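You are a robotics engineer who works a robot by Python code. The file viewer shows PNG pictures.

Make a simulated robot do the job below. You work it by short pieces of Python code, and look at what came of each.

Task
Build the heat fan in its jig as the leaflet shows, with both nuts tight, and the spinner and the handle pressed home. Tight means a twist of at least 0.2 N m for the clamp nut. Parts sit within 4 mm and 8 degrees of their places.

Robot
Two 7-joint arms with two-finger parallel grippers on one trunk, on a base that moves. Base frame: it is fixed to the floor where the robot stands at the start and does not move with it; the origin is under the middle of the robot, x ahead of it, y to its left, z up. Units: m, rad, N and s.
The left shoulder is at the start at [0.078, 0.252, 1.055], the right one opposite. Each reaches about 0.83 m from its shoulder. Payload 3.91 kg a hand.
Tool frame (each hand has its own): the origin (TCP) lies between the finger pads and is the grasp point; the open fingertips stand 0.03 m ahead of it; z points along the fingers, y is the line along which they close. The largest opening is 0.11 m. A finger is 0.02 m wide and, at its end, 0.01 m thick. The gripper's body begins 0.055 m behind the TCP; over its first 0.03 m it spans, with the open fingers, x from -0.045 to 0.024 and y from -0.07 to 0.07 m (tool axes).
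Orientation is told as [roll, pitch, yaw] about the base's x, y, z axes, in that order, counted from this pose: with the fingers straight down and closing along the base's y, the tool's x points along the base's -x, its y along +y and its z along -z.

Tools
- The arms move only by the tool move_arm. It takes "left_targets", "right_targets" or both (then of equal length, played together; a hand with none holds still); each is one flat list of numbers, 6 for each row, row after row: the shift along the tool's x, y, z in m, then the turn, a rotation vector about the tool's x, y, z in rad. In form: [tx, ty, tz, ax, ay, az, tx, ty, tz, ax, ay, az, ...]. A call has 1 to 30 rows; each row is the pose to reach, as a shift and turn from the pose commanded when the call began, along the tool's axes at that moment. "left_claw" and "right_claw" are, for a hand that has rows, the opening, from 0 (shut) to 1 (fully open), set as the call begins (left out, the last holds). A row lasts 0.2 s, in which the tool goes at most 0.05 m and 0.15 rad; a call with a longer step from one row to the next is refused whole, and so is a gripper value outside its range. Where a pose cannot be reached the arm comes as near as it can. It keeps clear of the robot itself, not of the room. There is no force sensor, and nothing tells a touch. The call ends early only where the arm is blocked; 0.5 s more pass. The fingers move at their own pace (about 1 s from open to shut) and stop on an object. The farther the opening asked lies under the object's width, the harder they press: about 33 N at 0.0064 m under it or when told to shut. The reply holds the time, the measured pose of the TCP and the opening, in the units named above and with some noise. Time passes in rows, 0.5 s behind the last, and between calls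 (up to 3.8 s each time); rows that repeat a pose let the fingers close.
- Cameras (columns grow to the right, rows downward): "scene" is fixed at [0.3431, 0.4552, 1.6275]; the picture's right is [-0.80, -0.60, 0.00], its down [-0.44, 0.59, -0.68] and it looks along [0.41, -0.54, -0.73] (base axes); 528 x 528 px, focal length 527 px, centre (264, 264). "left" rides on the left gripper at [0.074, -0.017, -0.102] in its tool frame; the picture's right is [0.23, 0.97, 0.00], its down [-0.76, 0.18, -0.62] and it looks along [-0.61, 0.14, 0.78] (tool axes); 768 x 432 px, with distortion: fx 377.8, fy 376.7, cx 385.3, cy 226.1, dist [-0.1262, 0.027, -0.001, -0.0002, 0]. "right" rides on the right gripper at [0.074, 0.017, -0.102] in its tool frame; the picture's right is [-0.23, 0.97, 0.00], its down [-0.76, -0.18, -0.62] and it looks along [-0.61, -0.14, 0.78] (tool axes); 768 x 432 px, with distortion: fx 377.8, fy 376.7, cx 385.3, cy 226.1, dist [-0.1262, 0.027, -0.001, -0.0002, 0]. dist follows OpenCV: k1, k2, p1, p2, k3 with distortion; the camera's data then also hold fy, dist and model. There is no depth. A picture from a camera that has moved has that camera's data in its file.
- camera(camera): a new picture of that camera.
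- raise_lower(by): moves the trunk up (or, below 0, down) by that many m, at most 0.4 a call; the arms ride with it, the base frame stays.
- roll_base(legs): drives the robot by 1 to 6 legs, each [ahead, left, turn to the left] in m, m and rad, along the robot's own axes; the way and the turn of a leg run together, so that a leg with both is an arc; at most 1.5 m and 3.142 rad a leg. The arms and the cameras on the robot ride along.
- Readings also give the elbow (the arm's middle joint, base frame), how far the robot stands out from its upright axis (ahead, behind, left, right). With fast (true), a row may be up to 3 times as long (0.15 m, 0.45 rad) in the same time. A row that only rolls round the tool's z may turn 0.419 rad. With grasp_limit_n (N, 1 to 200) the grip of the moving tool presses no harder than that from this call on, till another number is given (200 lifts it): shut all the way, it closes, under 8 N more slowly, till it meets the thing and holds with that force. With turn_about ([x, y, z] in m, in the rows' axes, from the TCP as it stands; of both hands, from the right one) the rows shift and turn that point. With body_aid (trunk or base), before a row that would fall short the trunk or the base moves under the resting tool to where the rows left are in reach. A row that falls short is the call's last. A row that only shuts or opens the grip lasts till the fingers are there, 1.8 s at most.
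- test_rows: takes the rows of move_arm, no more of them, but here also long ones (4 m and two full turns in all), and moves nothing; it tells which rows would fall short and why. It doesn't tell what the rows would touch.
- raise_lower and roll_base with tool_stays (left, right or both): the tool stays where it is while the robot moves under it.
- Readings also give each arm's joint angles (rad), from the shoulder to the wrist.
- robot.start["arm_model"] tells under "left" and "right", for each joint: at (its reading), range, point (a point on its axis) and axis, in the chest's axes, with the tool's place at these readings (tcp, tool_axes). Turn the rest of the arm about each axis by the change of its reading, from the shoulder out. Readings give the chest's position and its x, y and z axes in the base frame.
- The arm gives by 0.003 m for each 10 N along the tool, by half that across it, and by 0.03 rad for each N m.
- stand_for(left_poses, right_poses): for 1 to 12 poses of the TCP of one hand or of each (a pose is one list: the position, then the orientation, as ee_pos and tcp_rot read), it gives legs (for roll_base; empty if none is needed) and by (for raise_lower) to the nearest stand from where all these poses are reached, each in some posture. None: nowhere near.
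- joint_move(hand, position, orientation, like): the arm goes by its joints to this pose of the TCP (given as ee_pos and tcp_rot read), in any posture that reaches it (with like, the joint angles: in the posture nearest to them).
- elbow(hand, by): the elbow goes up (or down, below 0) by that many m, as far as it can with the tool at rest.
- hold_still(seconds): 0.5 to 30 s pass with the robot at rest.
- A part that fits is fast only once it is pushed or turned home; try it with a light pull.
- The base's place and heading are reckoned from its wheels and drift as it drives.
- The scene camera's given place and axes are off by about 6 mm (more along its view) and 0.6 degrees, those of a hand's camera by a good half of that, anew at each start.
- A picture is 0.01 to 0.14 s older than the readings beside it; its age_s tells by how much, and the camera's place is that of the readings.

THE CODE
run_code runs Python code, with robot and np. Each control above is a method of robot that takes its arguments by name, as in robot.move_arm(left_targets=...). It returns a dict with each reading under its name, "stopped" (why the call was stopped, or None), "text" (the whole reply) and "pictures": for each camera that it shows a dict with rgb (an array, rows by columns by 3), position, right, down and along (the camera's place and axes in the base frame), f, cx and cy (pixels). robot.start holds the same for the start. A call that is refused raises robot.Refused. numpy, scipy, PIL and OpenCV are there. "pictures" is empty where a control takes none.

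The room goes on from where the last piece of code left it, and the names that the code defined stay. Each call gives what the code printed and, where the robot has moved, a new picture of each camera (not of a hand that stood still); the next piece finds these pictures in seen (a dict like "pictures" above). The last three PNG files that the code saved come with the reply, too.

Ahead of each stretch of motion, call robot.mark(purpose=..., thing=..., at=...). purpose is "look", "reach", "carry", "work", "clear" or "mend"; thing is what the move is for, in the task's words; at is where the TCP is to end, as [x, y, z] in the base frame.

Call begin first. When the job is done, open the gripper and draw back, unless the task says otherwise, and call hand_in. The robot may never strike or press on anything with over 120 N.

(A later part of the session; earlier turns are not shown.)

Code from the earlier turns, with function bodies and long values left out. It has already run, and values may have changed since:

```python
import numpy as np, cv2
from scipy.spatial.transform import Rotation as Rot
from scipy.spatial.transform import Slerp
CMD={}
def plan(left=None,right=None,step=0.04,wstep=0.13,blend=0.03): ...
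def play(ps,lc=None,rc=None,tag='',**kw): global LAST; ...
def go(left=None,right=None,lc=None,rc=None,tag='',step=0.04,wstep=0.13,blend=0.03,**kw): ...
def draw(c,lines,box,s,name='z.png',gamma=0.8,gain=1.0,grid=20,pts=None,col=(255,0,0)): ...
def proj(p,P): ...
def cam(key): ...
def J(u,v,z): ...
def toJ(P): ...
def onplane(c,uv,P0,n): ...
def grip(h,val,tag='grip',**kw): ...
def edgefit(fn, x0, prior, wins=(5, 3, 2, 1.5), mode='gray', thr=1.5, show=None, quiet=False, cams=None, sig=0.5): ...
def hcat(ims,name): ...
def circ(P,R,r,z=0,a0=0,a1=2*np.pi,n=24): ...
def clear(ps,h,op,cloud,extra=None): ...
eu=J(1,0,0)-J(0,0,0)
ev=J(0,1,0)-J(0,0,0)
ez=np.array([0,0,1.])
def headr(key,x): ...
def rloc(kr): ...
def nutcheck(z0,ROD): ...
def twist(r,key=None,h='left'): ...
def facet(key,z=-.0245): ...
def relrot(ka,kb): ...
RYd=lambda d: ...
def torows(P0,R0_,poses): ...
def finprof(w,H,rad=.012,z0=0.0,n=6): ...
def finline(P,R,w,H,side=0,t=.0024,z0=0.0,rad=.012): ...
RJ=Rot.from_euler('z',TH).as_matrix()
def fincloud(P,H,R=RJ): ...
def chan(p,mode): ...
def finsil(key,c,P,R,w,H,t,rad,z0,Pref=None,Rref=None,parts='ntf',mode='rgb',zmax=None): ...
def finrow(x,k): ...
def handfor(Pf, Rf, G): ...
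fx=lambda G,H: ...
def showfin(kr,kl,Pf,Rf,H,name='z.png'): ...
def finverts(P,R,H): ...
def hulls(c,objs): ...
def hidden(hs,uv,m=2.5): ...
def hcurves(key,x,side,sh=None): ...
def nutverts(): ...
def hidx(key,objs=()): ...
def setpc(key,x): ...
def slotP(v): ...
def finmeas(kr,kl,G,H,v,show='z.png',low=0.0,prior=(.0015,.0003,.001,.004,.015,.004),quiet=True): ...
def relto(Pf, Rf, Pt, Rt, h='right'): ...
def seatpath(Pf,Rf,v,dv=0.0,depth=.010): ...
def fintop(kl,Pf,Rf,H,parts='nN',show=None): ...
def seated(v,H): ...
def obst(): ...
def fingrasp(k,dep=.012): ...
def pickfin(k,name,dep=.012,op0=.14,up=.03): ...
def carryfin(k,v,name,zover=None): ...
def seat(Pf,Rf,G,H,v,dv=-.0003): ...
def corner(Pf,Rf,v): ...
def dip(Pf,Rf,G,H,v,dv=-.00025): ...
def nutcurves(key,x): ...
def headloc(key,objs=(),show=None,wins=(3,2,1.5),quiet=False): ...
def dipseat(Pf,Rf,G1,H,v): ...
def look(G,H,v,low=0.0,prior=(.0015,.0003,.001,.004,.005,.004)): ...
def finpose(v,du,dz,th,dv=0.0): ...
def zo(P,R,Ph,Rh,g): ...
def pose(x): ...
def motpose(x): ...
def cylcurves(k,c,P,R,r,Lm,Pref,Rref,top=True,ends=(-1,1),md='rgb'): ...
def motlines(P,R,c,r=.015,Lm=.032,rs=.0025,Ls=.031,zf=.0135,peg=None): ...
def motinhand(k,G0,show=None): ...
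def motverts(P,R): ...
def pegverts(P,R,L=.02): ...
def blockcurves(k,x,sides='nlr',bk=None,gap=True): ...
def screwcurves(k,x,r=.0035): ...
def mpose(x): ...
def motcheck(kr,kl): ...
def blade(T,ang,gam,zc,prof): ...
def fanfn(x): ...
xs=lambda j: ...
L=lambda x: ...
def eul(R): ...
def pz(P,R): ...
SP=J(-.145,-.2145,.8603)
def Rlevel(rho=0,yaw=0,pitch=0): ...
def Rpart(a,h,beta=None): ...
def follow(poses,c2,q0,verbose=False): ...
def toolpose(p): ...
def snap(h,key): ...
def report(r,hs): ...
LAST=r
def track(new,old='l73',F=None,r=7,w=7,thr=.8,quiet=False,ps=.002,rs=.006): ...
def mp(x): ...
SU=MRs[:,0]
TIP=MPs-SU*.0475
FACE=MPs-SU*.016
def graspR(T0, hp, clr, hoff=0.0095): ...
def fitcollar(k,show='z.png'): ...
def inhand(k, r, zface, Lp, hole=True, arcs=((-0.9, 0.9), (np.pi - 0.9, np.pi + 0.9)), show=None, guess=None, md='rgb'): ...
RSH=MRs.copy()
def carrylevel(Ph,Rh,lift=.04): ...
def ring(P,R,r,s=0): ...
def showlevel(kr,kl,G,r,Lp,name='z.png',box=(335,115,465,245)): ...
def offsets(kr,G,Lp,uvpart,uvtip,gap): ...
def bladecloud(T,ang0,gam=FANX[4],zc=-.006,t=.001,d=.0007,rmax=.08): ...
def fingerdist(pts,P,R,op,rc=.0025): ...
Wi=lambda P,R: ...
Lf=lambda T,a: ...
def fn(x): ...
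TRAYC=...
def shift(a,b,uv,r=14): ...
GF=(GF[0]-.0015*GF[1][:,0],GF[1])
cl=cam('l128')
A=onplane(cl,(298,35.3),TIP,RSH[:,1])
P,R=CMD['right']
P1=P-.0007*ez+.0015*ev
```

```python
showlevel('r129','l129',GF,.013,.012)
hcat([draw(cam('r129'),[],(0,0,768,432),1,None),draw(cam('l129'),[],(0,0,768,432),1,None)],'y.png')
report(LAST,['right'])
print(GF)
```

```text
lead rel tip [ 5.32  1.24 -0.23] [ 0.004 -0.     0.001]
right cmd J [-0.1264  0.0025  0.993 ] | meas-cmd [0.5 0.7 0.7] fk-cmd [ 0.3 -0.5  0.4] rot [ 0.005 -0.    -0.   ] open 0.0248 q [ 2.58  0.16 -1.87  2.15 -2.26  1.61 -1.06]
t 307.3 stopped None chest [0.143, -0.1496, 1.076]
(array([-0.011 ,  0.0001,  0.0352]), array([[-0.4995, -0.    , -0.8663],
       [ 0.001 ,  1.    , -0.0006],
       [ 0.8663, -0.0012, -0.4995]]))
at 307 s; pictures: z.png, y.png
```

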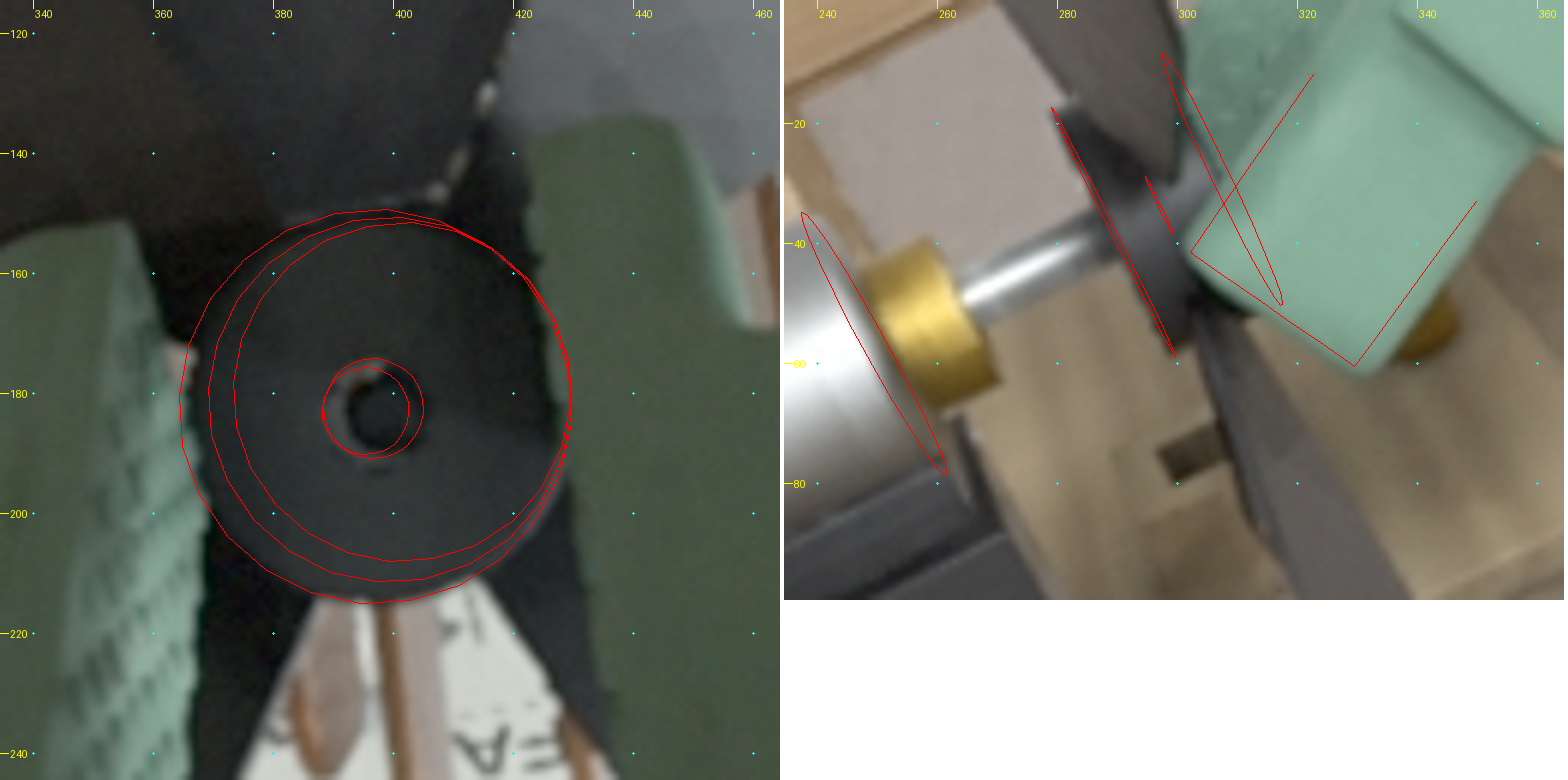

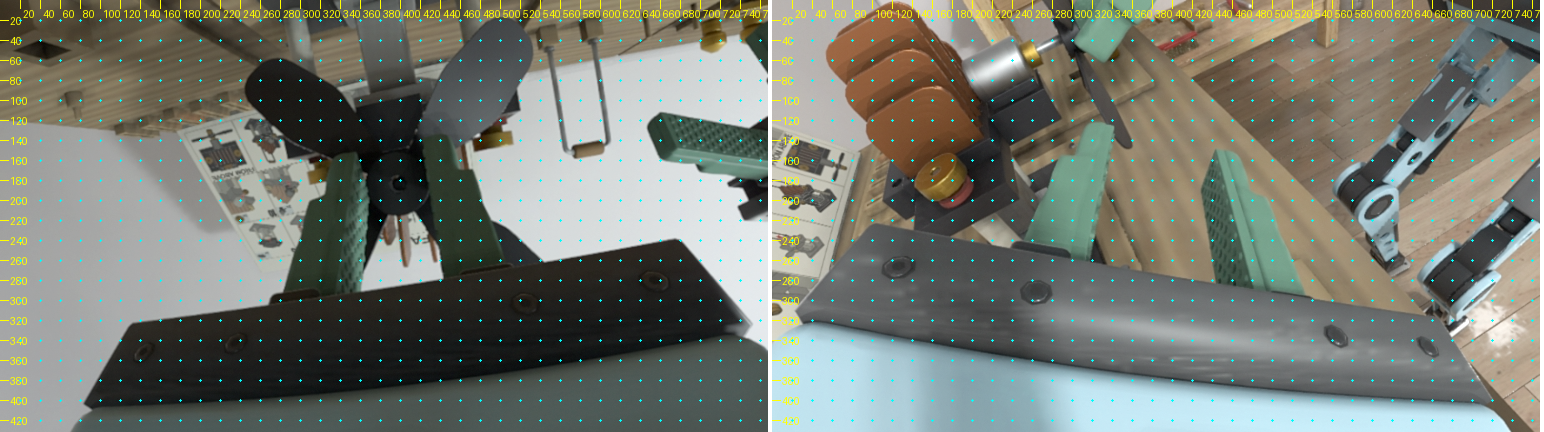

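```python
P,R=CMD['right']
robot.mark(purpose='carry',thing='fan blades',at=list(map(float,P+.018*SU)))
go(right=[(P+.018*SU,R,.004)],tag='fan home')
snap('right','r130');snap('left','l130')
try: track('l130')
except Exception as e: print(e)
showlevel('r130','l130',GF,.013,.012)
```

```text
right cmd J [-0.1084  0.0023  0.993 ] | meas-cmd [ 0.2 -2.   0.3] fk-cmd [-0.4 -1.1  1.2] rot [ 0.004  0.001 -0.001] open 0.0248 q [ 2.58  0.18 -1.88  2.11 -2.28  1.58 -1.1 ]
t 308.6 stopped None chest [0.1427, -0.1497, 1.076]
locate l130 11 rms 0.26 [-0.7 -0.5 -1.2 -2.7  0.6  1.5] []
lead rel tip [22.71  0.01  0.  ] [ 0.004  0.    -0.001]
at 309 s; pictures: scene, right, z.png
```

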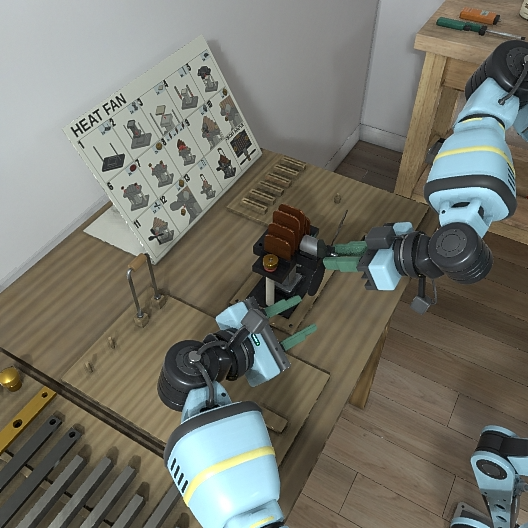

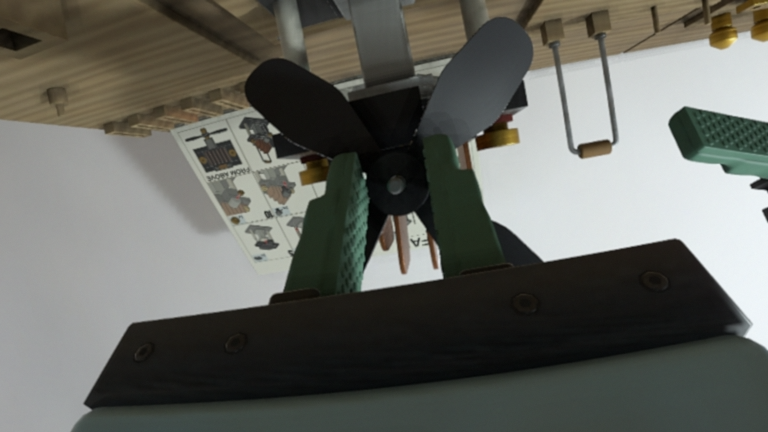

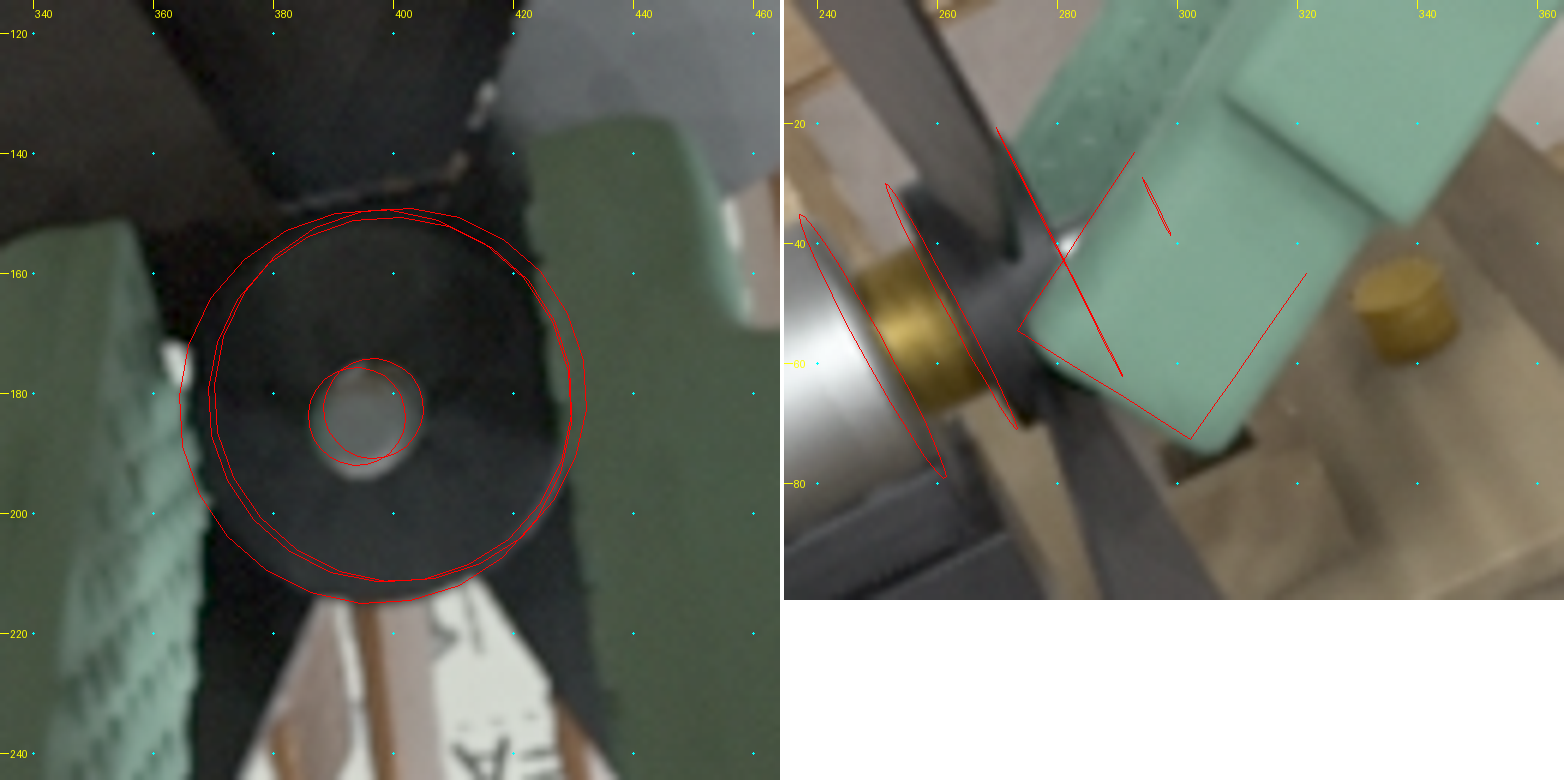

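```python
P,R=CMD['right']
go(right=[(P+.002*SU,R,.002)],tag='fan home2')
snap('right','r131');snap('left','l131')
track('l131')
showlevel('r131','l131',GF,.013,.012)
hcat([draw(cam(k),[],(225,15,305,95),8,None,gamma=.6) for k in ('l130','l131')],'y.png')
```

```text
right cmd J [-0.1064  0.0023  0.993 ] | meas-cmd [-1.6 -2.   0.6] fk-cmd [-2.2 -0.6  0.1] rot [ 0.003  0.002 -0.002] open 0.0248 q [ 2.58  0.18 -1.88  2.1  -2.27  1.57 -1.11]
t 309.1 stopped None chest [0.1418, -0.1496, 1.0749]
locate l131 10 rms 0.47 [-1.1 -0.2 -0.8 -3.7  0.3  2. ] [('f16', [-0.2, 1.6])]
lead rel tip [22.65  0.08  0.1 ] [ 0.003  0.002 -0.001]
at 309 s; pictures: scene, z.png, y.png
```

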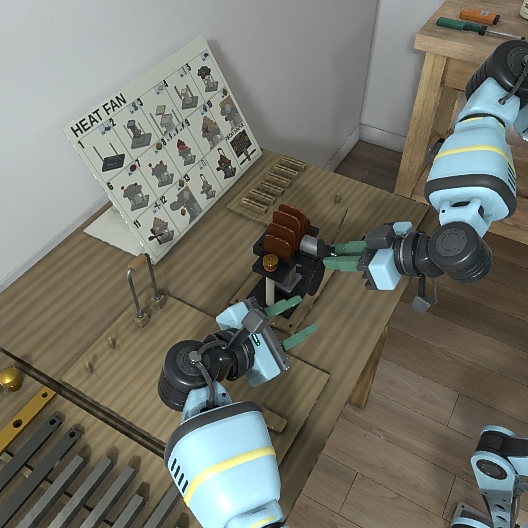

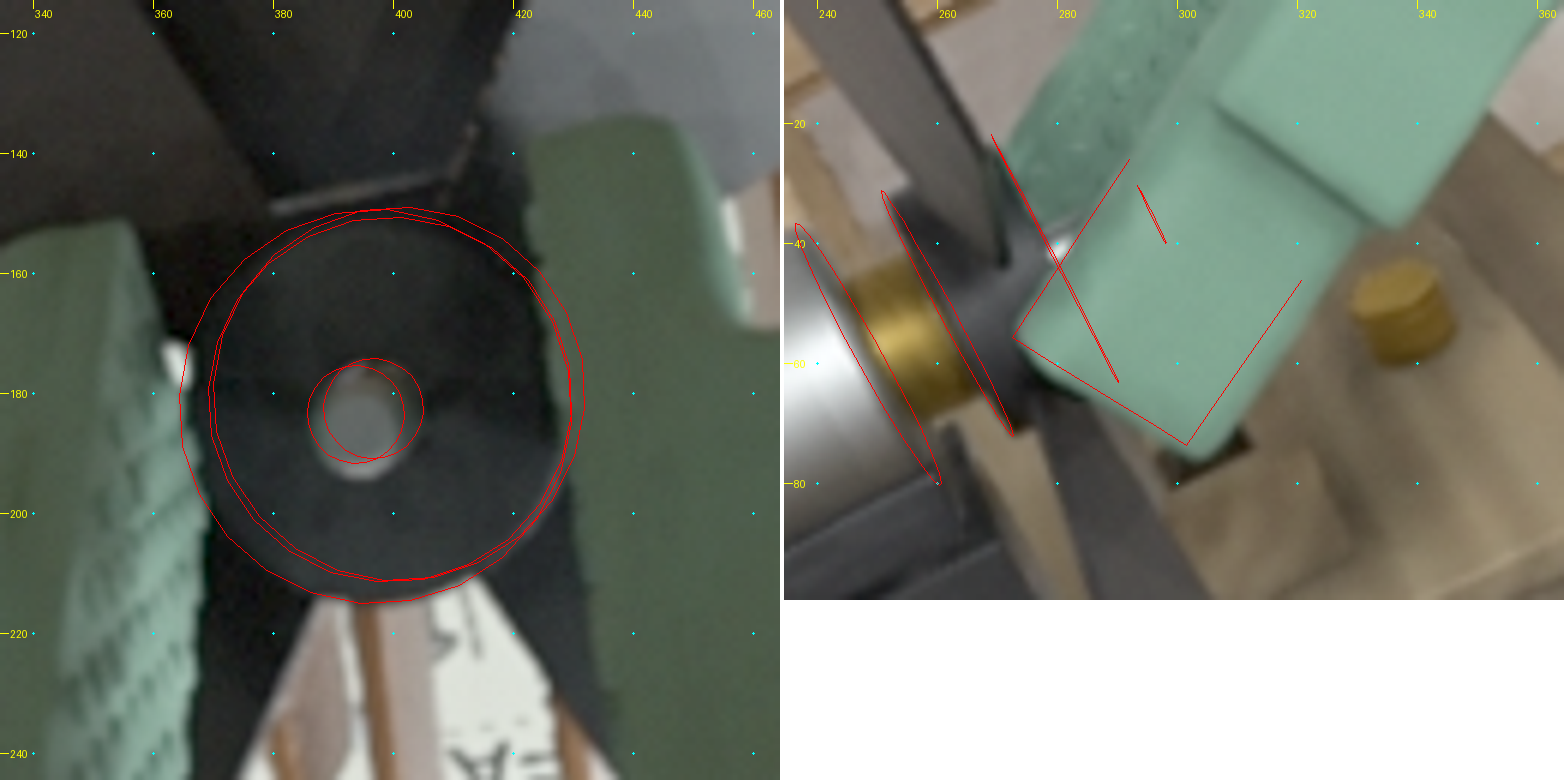

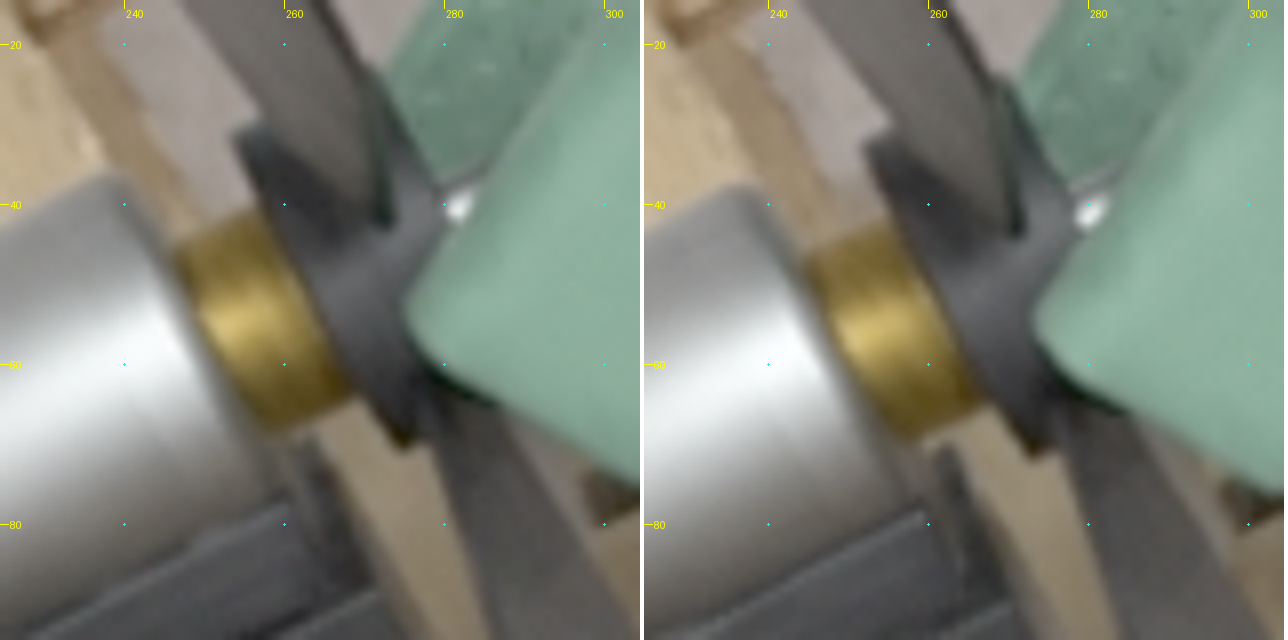

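```python
print(toJ(SP))
```

```text
[-0.145  -0.2145  0.8603]
at 309 s; pictures: none, as the robot has not moved
```

```python
P,R=CMD['right']
Pg,Rg=graspR(SP,-eu,.003);Phv=Pg+.022*ez
sl=Slerp([0,1],Rot.from_matrix([R,Rg]))
# fan swept disc as a cloud
FANC=np.array([TIP+SU*(.0167+a)+RSH[:,1]*r*np.cos(t)+RSH[:,2]*r*np.sin(t) for r in np.arange(.015,.0791,.003) for t in np.arange(0,2*np.pi,.003/r) for a in (-min(.007,r*.18),min(.007,r*.18))])
wp=[(P-.055*SU,R,.025,.02),(J(-.19,-.10,1.0),sl(.28).as_matrix(),.045,.05),(Phv+.03*ez,Rg,.04,.015),(Phv,Rg,.02)]
ps=plan(right=wp,wstep=.14);print(len(ps['right']))
print(clear(ps,'right',.036,np.r_[obst(),FANC]))
print(clear(ps,'right',.036,TRAYC))
print(robot.test_rows(right_targets=torows(*CMD['right'],ps['right']))['text'])
print(toJ(Phv))
```

```text
16
[5, 28, 50, 60, 67, 70, 71, 63, 50, 39, 34, 38, 49, 62, 67, 67]
[113, 121, 131, 116, 108, 102, 94, 87, 79, 70, 60, 53, 46, 38, 20, 12]
every row is in reach
[-0.1355 -0.2145  0.9153]
at 309 s; pictures: scene
```

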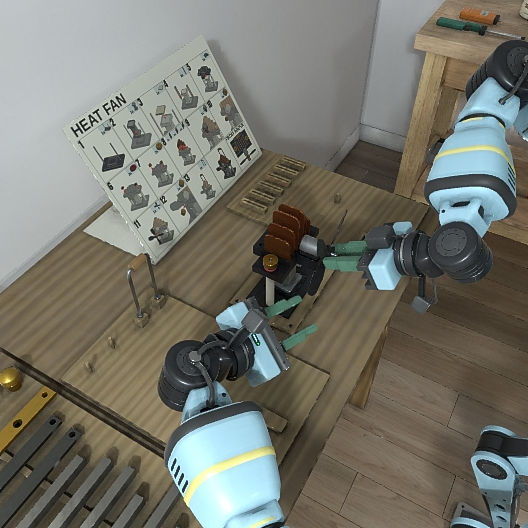

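```python
P,R=CMD['right']
robot.mark(purpose='clear',thing='fan blades',at=list(map(float,P-.055*SU)))
play({'right':[(P-.0015*SU,R)]*2},rc=.33,tag='fan release')
print(LAST['right_opening'])
snap('right','r132')
hcat([draw(cam('r132'),[],(300,100,500,260),4,None,gamma=.6)],'z.png')
```

```text
right cmd J [-0.1079  0.0023  0.993 ] | meas-cmd [ 0.9 -0.9  1.6] fk-cmd [ 1.3 -0.7 -0.6] rot [ 0.003  0.003 -0.002] open 0.0369 q [ 2.58  0.18 -1.88  2.1  -2.27  1.57 -1.11]
t 310.0 stopped None chest [0.143, -0.1497, 1.0746]
0.0369
at 310 s; pictures: scene, right, z.png
```

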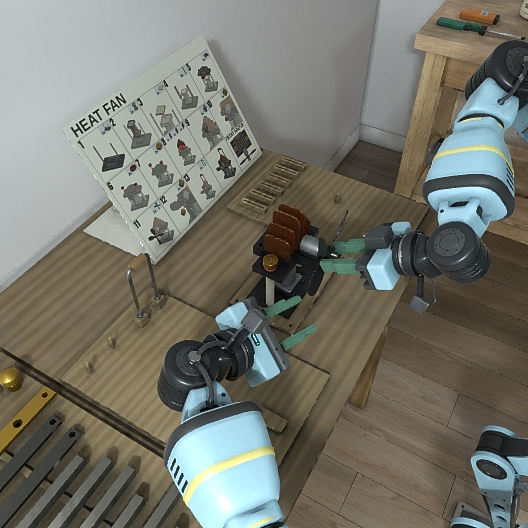

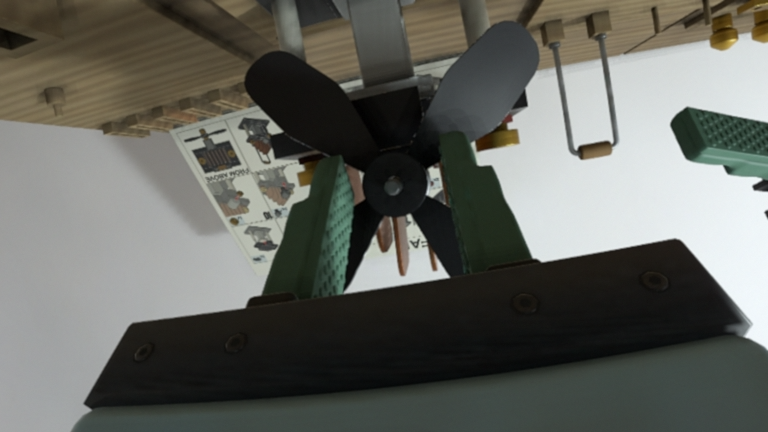

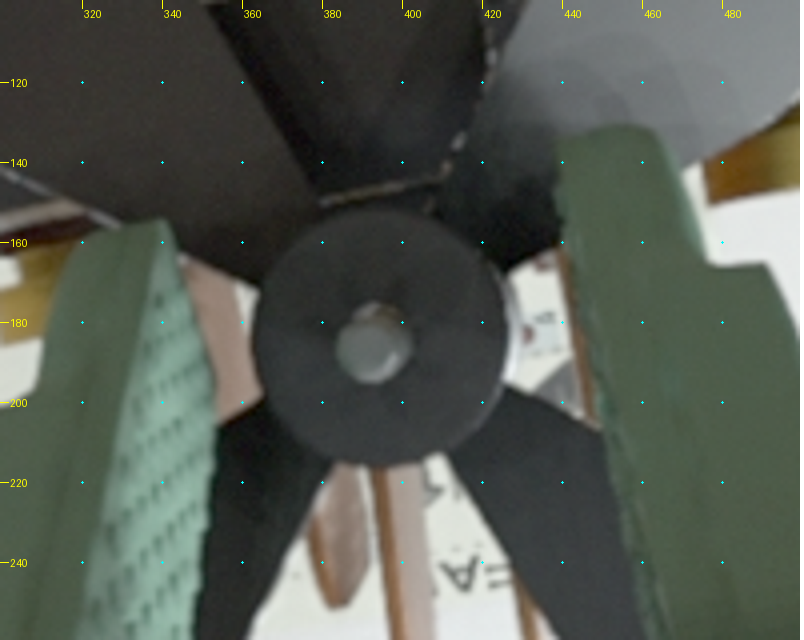

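```python
P,R=CMD['right']
wp=[(P-.055*SU,R,.025,.02),(J(-.19,-.10,1.0),sl(.28).as_matrix(),.045,.05),(Phv+.03*ez,Rg,.04,.015),(Phv,Rg,.02)]
ps=plan(right=wp,wstep=.14)
robot.mark(purpose='reach',thing='spinner',at=list(map(float,Phv)))
play(ps,tag='to spinner')
snap('right','r133');snap('left','l133');track('l133')
c=cam('r133');uv=proj(c,SP[None]+[0,0,.0125])[0];print(uv)
Rz=np.c_[eu,ev,ez]
box=(int(uv[0])-55,int(uv[1])-50,int(uv[0])+55,int(uv[1])+50)
hcat([draw(c,[circ(SP,Rz,.01,n=30),circ(SP+.0125*ez,Rz,.01,n=30)],box,7,None,gamma=.7),draw(cam('l133'),[ring(TIP,RSH,.003),ring(FACE,RSH,.014)],(225,5,325,105),7,None,gamma=.6)],'z.png')
```

```text
right cmd J [-0.1355 -0.2145  0.9153] | meas-cmd [ 1.6  0.6 -0.3] fk-cmd [ 1.5 -0.9 -0.7] rot [ 0.    -0.001  0.003] open 0.0369 q [ 2.28  0.66 -1.76  1.55 -1.04  1.81 -2.24]
t 313.6 stopped None chest [0.1422, -0.1497, 1.0782]
locate l133 13 rms 0.23 [-0.4 -0.5 -1.2 -4.4 -0.  -0. ] []
[400.2032 174.1684]
at 314 s; pictures: scene, right, z.png
```

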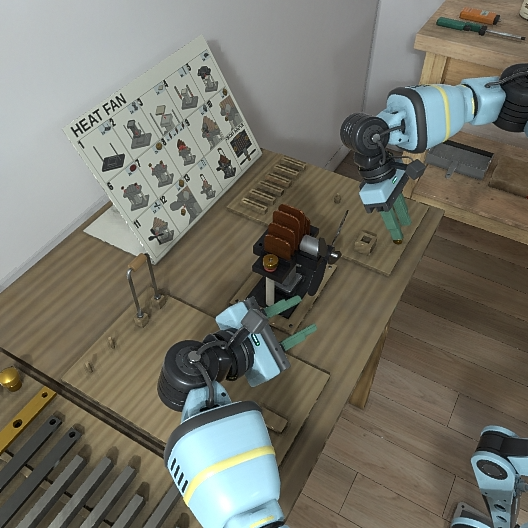

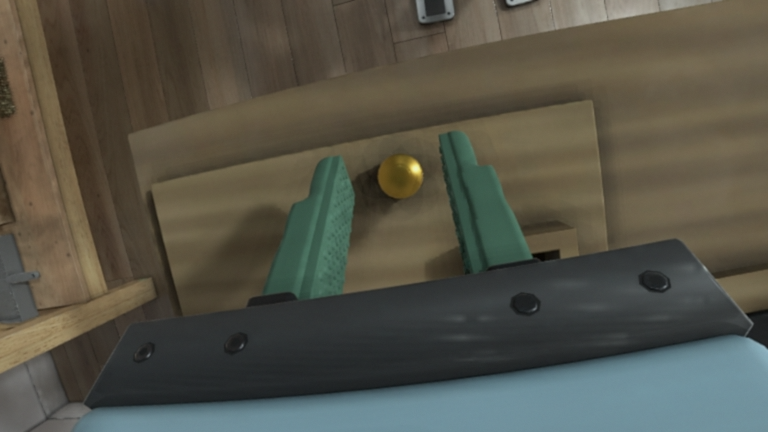

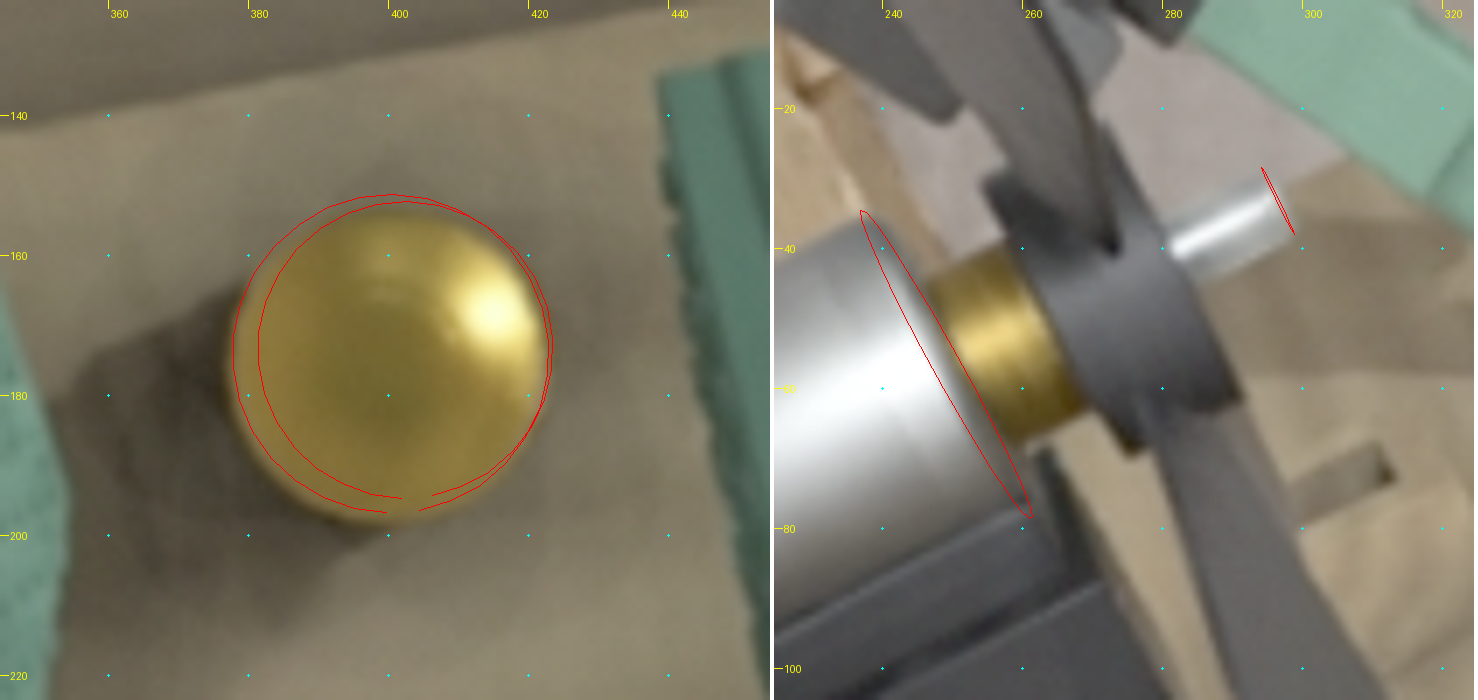

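```python
ZS=0.8603+.0125
def fn(x): return [('r133',circ(np.r_[x[:2],ZS],Rz,x[2],n=40),0,'rgb')]
x=edgefit(fn,[*SP[:2],.01],[.003,.003,.0005],wins=(5,3,2,1.5),show='z.png');print(toJ(np.r_[x[:2],ZS]),x[2])
SP2=np.r_[x[:2],0.8603]
c=cam('r133');print('tool-cmd',RJ.T@(c['P']-CMD['right'][0])*1e3)
print('spinner in tool', c['R'].T@(SP2-c['P'])*1e3, 'want', Rg.T@(SP-Phv)*1e3)
```

```text
edgefit n 40 of 40 med|e| 0.18 out 1
[-0.1442 -0.215   0.8728] 0.009824350363529783
tool-cmd [ 1.4825 -0.5454 -0.8135]
spinner in tool [-18.2594   0.0899  52.0287] want [-19.2728   0.      52.3814]
at 314 s; pictures: z.png
```

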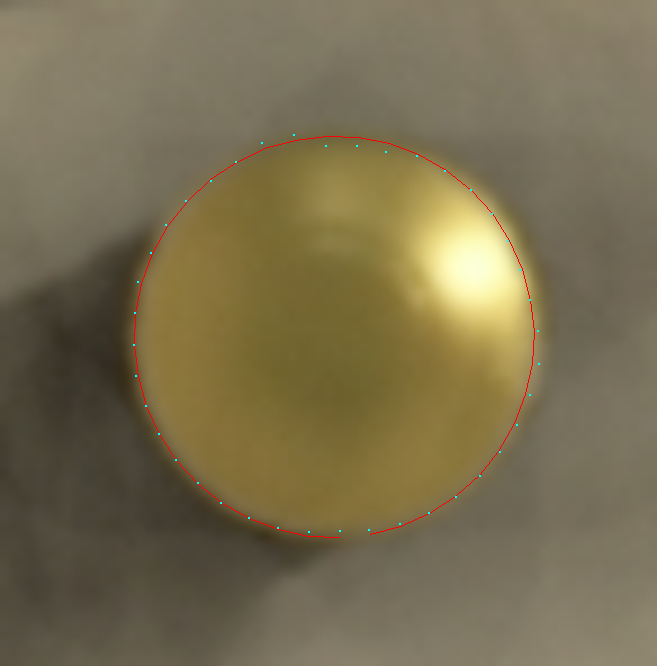

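```python
Pg,Rg=graspR(SP2+.0003*ev-.0005*eu,-eu,.003)
robot.mark(purpose='reach',thing='spinner',at=list(map(float,Pg)))
go(right=[(Pg,Rg,.009)],rc=.29,tag='spinner down')
snap('right','r134')
c=cam('r134');print('spinner in tool', c['R'].T@(SP2-c['P'])*1e3, 'want', Rg.T@(SP2-Pg)*1e3, 'tip corner above tray',((c['P']+c['R']@[-.01,0,.0297])[2]-.8603)*1e3)
grip('right',0)
snap('right','r135')
c=cam('r135')
hcat([draw(cam(k),[circ(SP2,Rz,.01,n=30),circ(SP2+.0125*ez,Rz,.01,n=30)],(340,120,460,240),6,None,gamma=.7) for k in('r134','r135')],'z.png')
```

```text
right cmd J [-0.1352 -0.2147  0.8933] | meas-cmd [ 1.1 -0.6 -0.5] fk-cmd [ 1.   0.1 -0.1] rot [ 0.    -0.001  0.003] open 0.0318 q [ 2.24  0.66 -1.77  1.55 -1.07  1.78 -2.24]
t 314.6 stopped None chest [0.1422, -0.1498, 1.0782]
spinner in tool [-7.2753 -0.0702 33.1325] want [-8.7058 -0.3    33.0788] tip corner above tray 1.6136586018922205
right cmd J [-0.1352 -0.2147  0.8933] | meas-cmd [ 1.1 -0.6 -0.6] fk-cmd [ 0.9  0.1 -0.1] rot [ 0.    -0.001  0.003] open 0.0187 q [ 2.24  0.66 -1.77  1.55 -1.07  1.78 -2.24]
t 315.1 stopped None chest [0.1421, -0.1498, 1.0782]
at 315 s; pictures: scene, right, z.png
```

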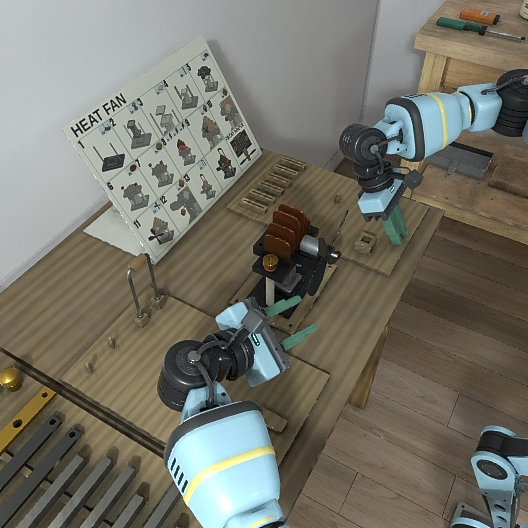

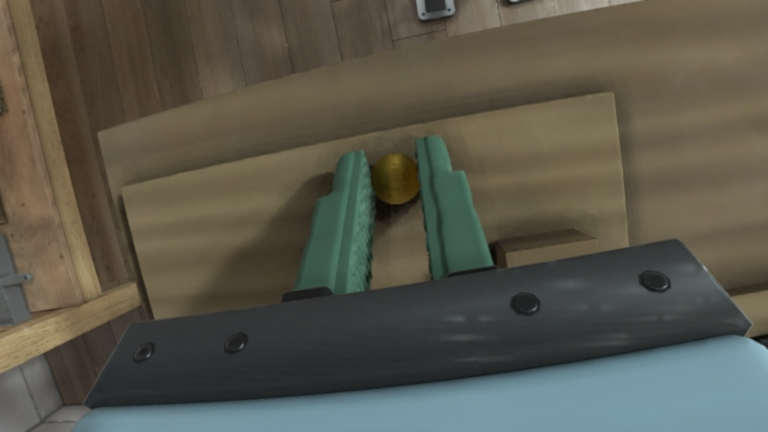

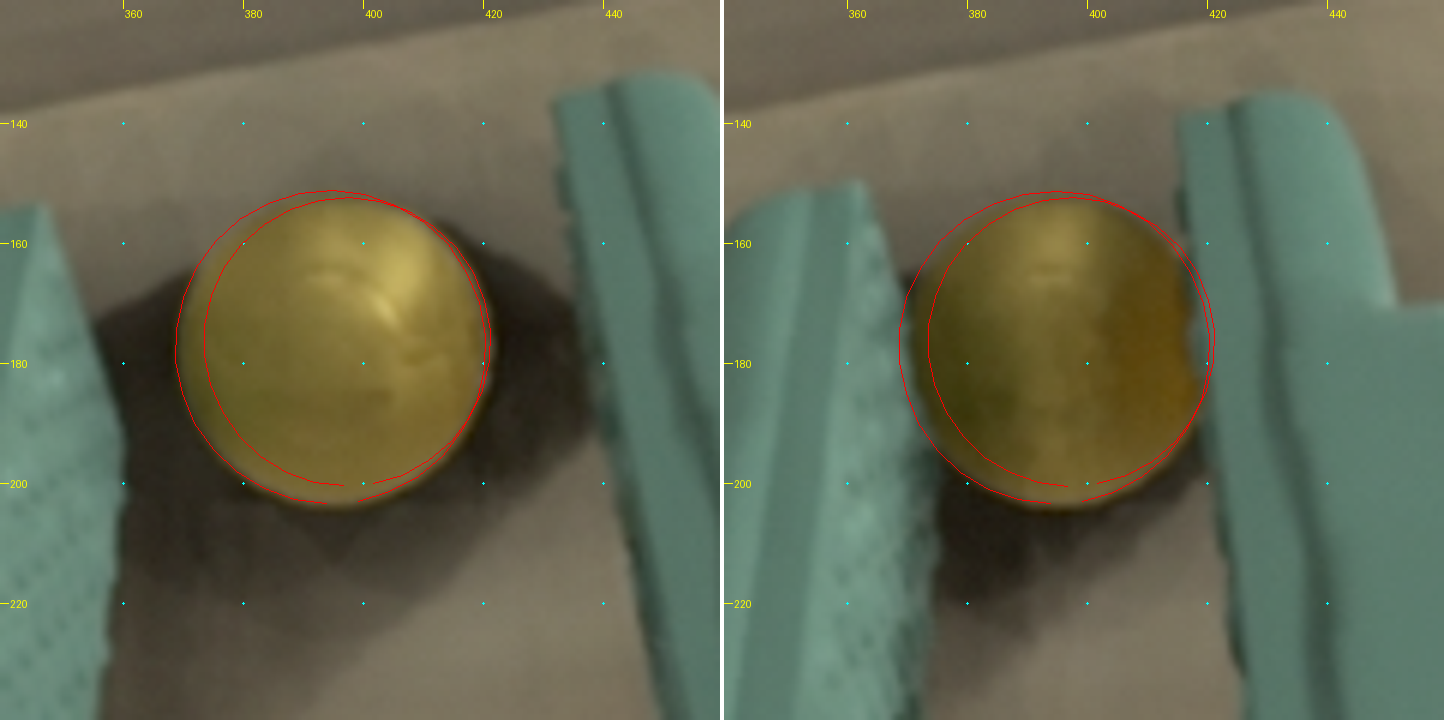

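```python
def fn(x): return [('r134',circ(np.r_[x[:2],ZS],Rz,x[2],n=40),0,'rgb')]
x=edgefit(fn,[*SP2[:2],.0099],[.003,.003,.0005],wins=(3,2,1.5),show='y.png');print(toJ(np.r_[x[:2],ZS]),x[2])
GS=inhand('r135',.0099,ZS,.0125,hole=False,guess=(395,178),show='z.png')
Ph,Rh=handfor(TIP-.006*SU,RSH,GS);print(toJ(Ph))
ps=plan(right=carrylevel(Ph,Rh),wstep=.14);print(len(ps['right']))
ex=GS[0]+np.array([[a,.01*np.cos(t),.01*np.sin(t)] for a in (0,-.012) for t in np.arange(0,6.3,.3)])@GS[1].T
print(clear(ps,'right',.02,np.r_[obst(),FANC],ex))
print(clear(ps,'right',.02,TRAYC))
print(robot.test_rows(right_targets=torows(*CMD['right'],ps['right']))['text'])
```

```text
edgefit n 40 of 40 med|e| 0.19 out 2
[-0.144  -0.2148  0.8728] 0.009905034284404843
edgefit n 19 of 20 med|e| 0.07 out 2
r [0.0099 0.0032] lead in tool [-7.5232  0.1157 32.927 ]
[-0.1337  0.0009  0.9956]
16
[67, 66, 54, 39, 32, 36, 47, 61, 74, 69, 66, 60, 55, 41, 27, 20]
[1, 19, 34, 42, 52, 64, 73, 83, 93, 102, 110, 121, 138, 129, 122, 119]
every row is in reach
at 315 s; pictures: scene, y.png, z.png
```

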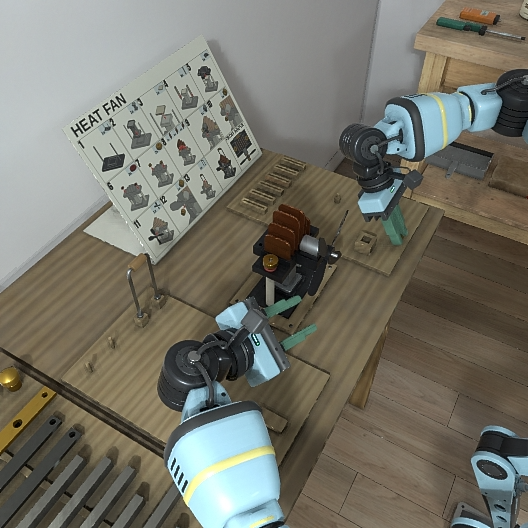

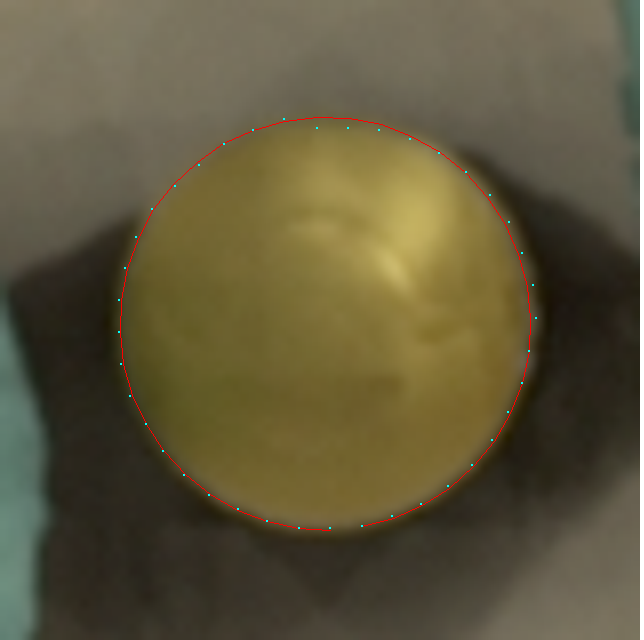

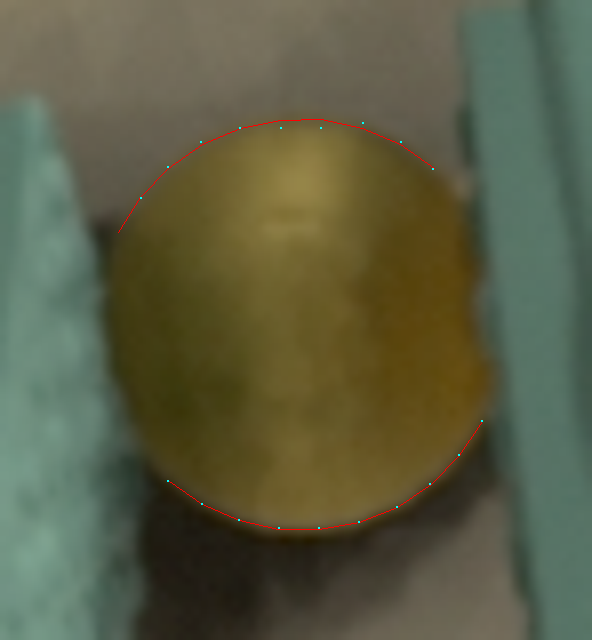

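```python
c=cam('r132')
def fn(x):
    T=TIP+RSH[:,1]*x[0]+RSH[:,2]*x[1]
    return [('r132',ring(T,RSH,x[2],.0108)[:-1],0,'rgb')]
x=edgefit(fn,[0,0,.013],[.002,.002,.0005],wins=(3,2,1.5));print('hub',x*1e3)
t=onplane(c,(392.8,186),TIP,SU);print('tip',RSH.T@(t-TIP)*1e3)
robot.mark(purpose='carry',thing='spinner',at=list(map(float,Ph+.017*SU)))
play(ps,tag='spinner carry')
snap('right','r136');snap('left','l136');track('l136')
showlevel('r136','l136',GS,.01,.0125)
```

```text
edgefit n 24 of 24 med|e| 0.29 out 1
hub [-0.1465  0.2276 12.6803]
tip [0.     0.4098 0.2516]
right cmd J [-0.1337  0.0009  0.9956] | meas-cmd [ 1.2 -1.4  2.1] fk-cmd [1.5 0.1 1.3] rot [ 0.     0.005 -0.002] open 0.0186 q [ 2.61  0.16 -1.87  2.17 -2.23  1.61 -1.04]
t 318.8 stopped None chest [0.1429, -0.1482, 1.0769]
locate l136 11 rms 0.26 [-0.6 -0.8 -1.2 -3.1  1.9  1.4] []
lead rel tip [-4.21 -0.98  1.64] [ 0.     0.005 -0.002]
at 319 s; pictures: scene, right, z.png
```

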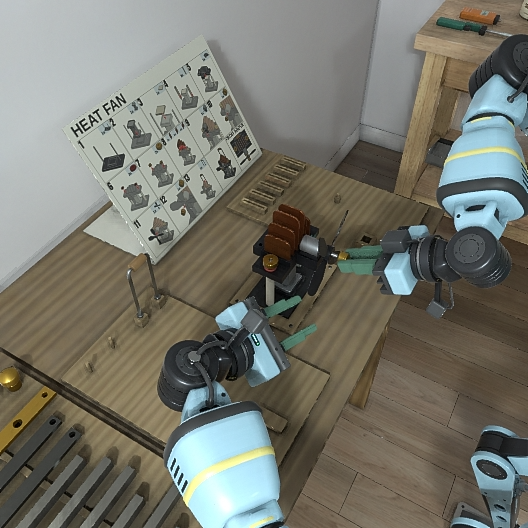

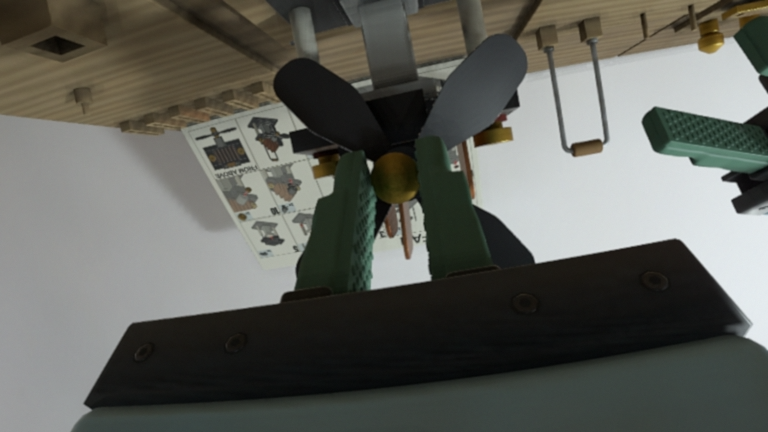

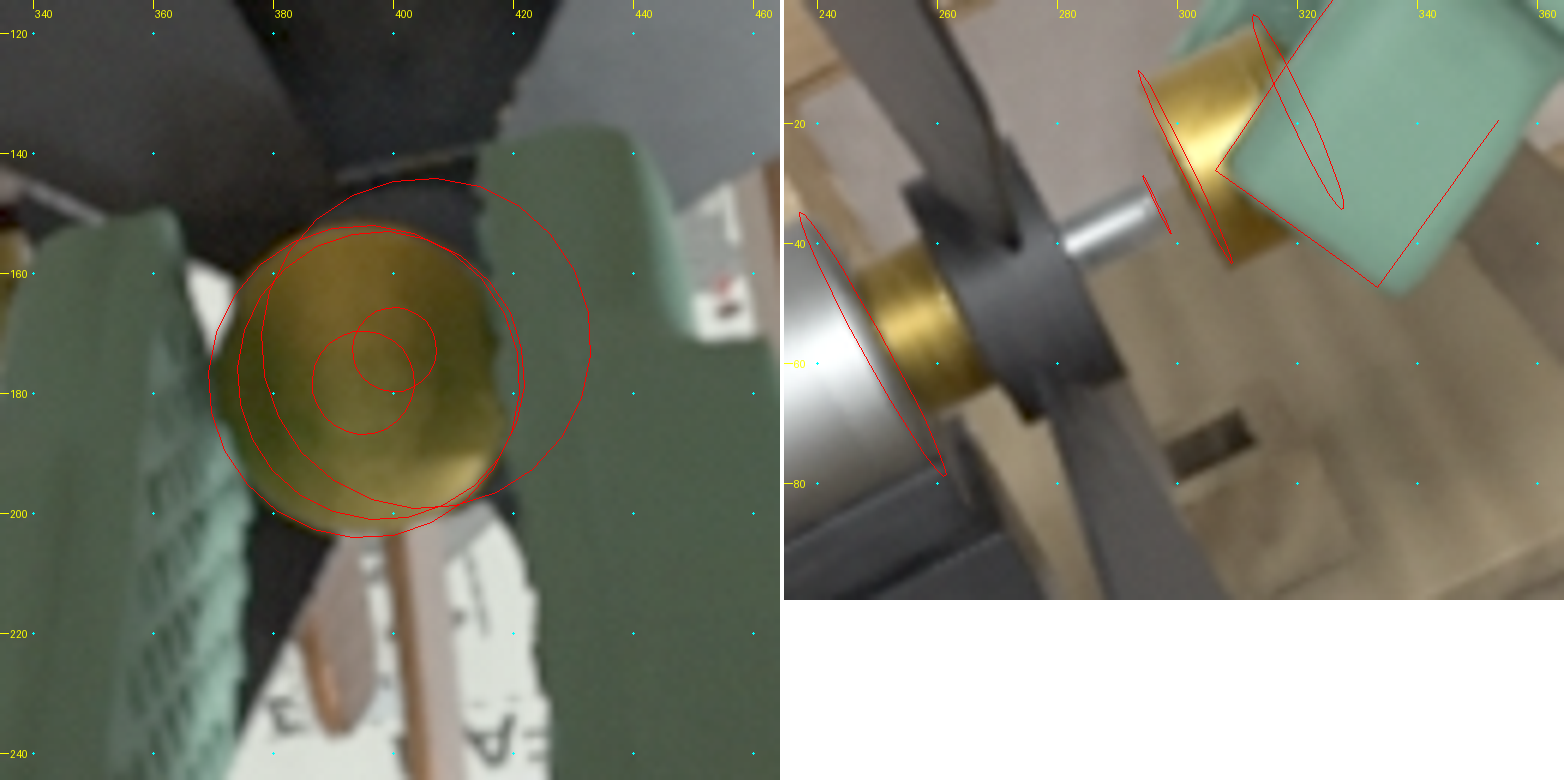

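```python
P,R=CMD['right']
go(right=[(P+RSH@[.0027,.0012,-.0014],R,.003)],tag='spinner align')
snap('right','r137');snap('left','l137');track('l137')
showlevel('r137','l137',GS,.01,.0125)
```

```text
right cmd J [-0.131   0.0021  0.9942] | meas-cmd [ 0.1 -1.6  0.7] fk-cmd [0.7 0.8 1.1] rot [ 0.     0.005 -0.002] open 0.0186 q [ 2.61  0.15 -1.88  2.16 -2.24  1.61 -1.04]
t 319.6 stopped None chest [0.1429, -0.1483, 1.0769]
locate l137 11 rms 0.24 [-0.6 -0.7 -1.1 -2.2  1.2  1. ] []
lead rel tip [-2.71  0.55 -0.54] [ 0.     0.005 -0.002]
at 320 s; pictures: scene, z.png
```

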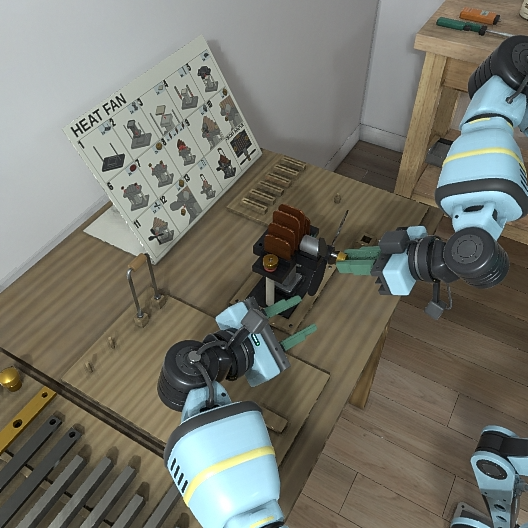

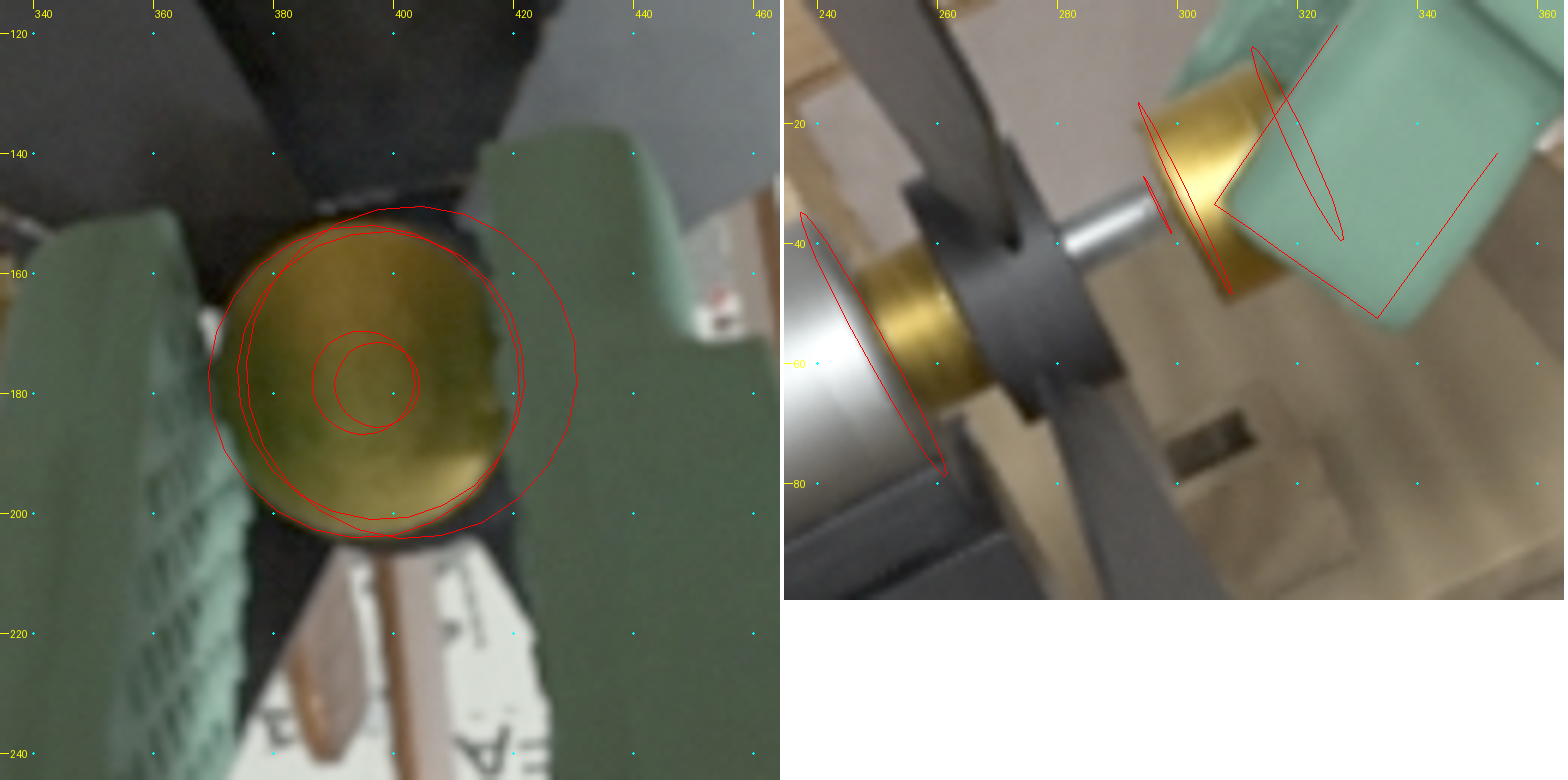

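```python
P,R=CMD['right']
go(right=[(P+RSH@[.006,-.0003,.0004],R,.003)],tag='spinner enter')
snap('right','r138');snap('left','l138');track('l138')
showlevel('r138','l138',GS,.01,.0125)
```

```text
right cmd J [-0.125   0.0017  0.9946] | meas-cmd [-3.6  0.   1. ] fk-cmd [-3.4 -0.  -0.2] rot [ 0.     0.005 -0.001] open 0.0186 q [ 2.61  0.16 -1.88  2.15 -2.24  1.6  -1.05]
t 320.4 stopped None chest [0.141, -0.1494, 1.076]
locate l138 10 rms 0.5 [-1.6  0.1 -0.8 -3.2  0.9  2.4] [('f16', [-0.1, 2.0])]
lead rel tip [-0.8   0.42 -0.51] [-0.     0.005 -0.002]
at 320 s; pictures: scene, z.png
```

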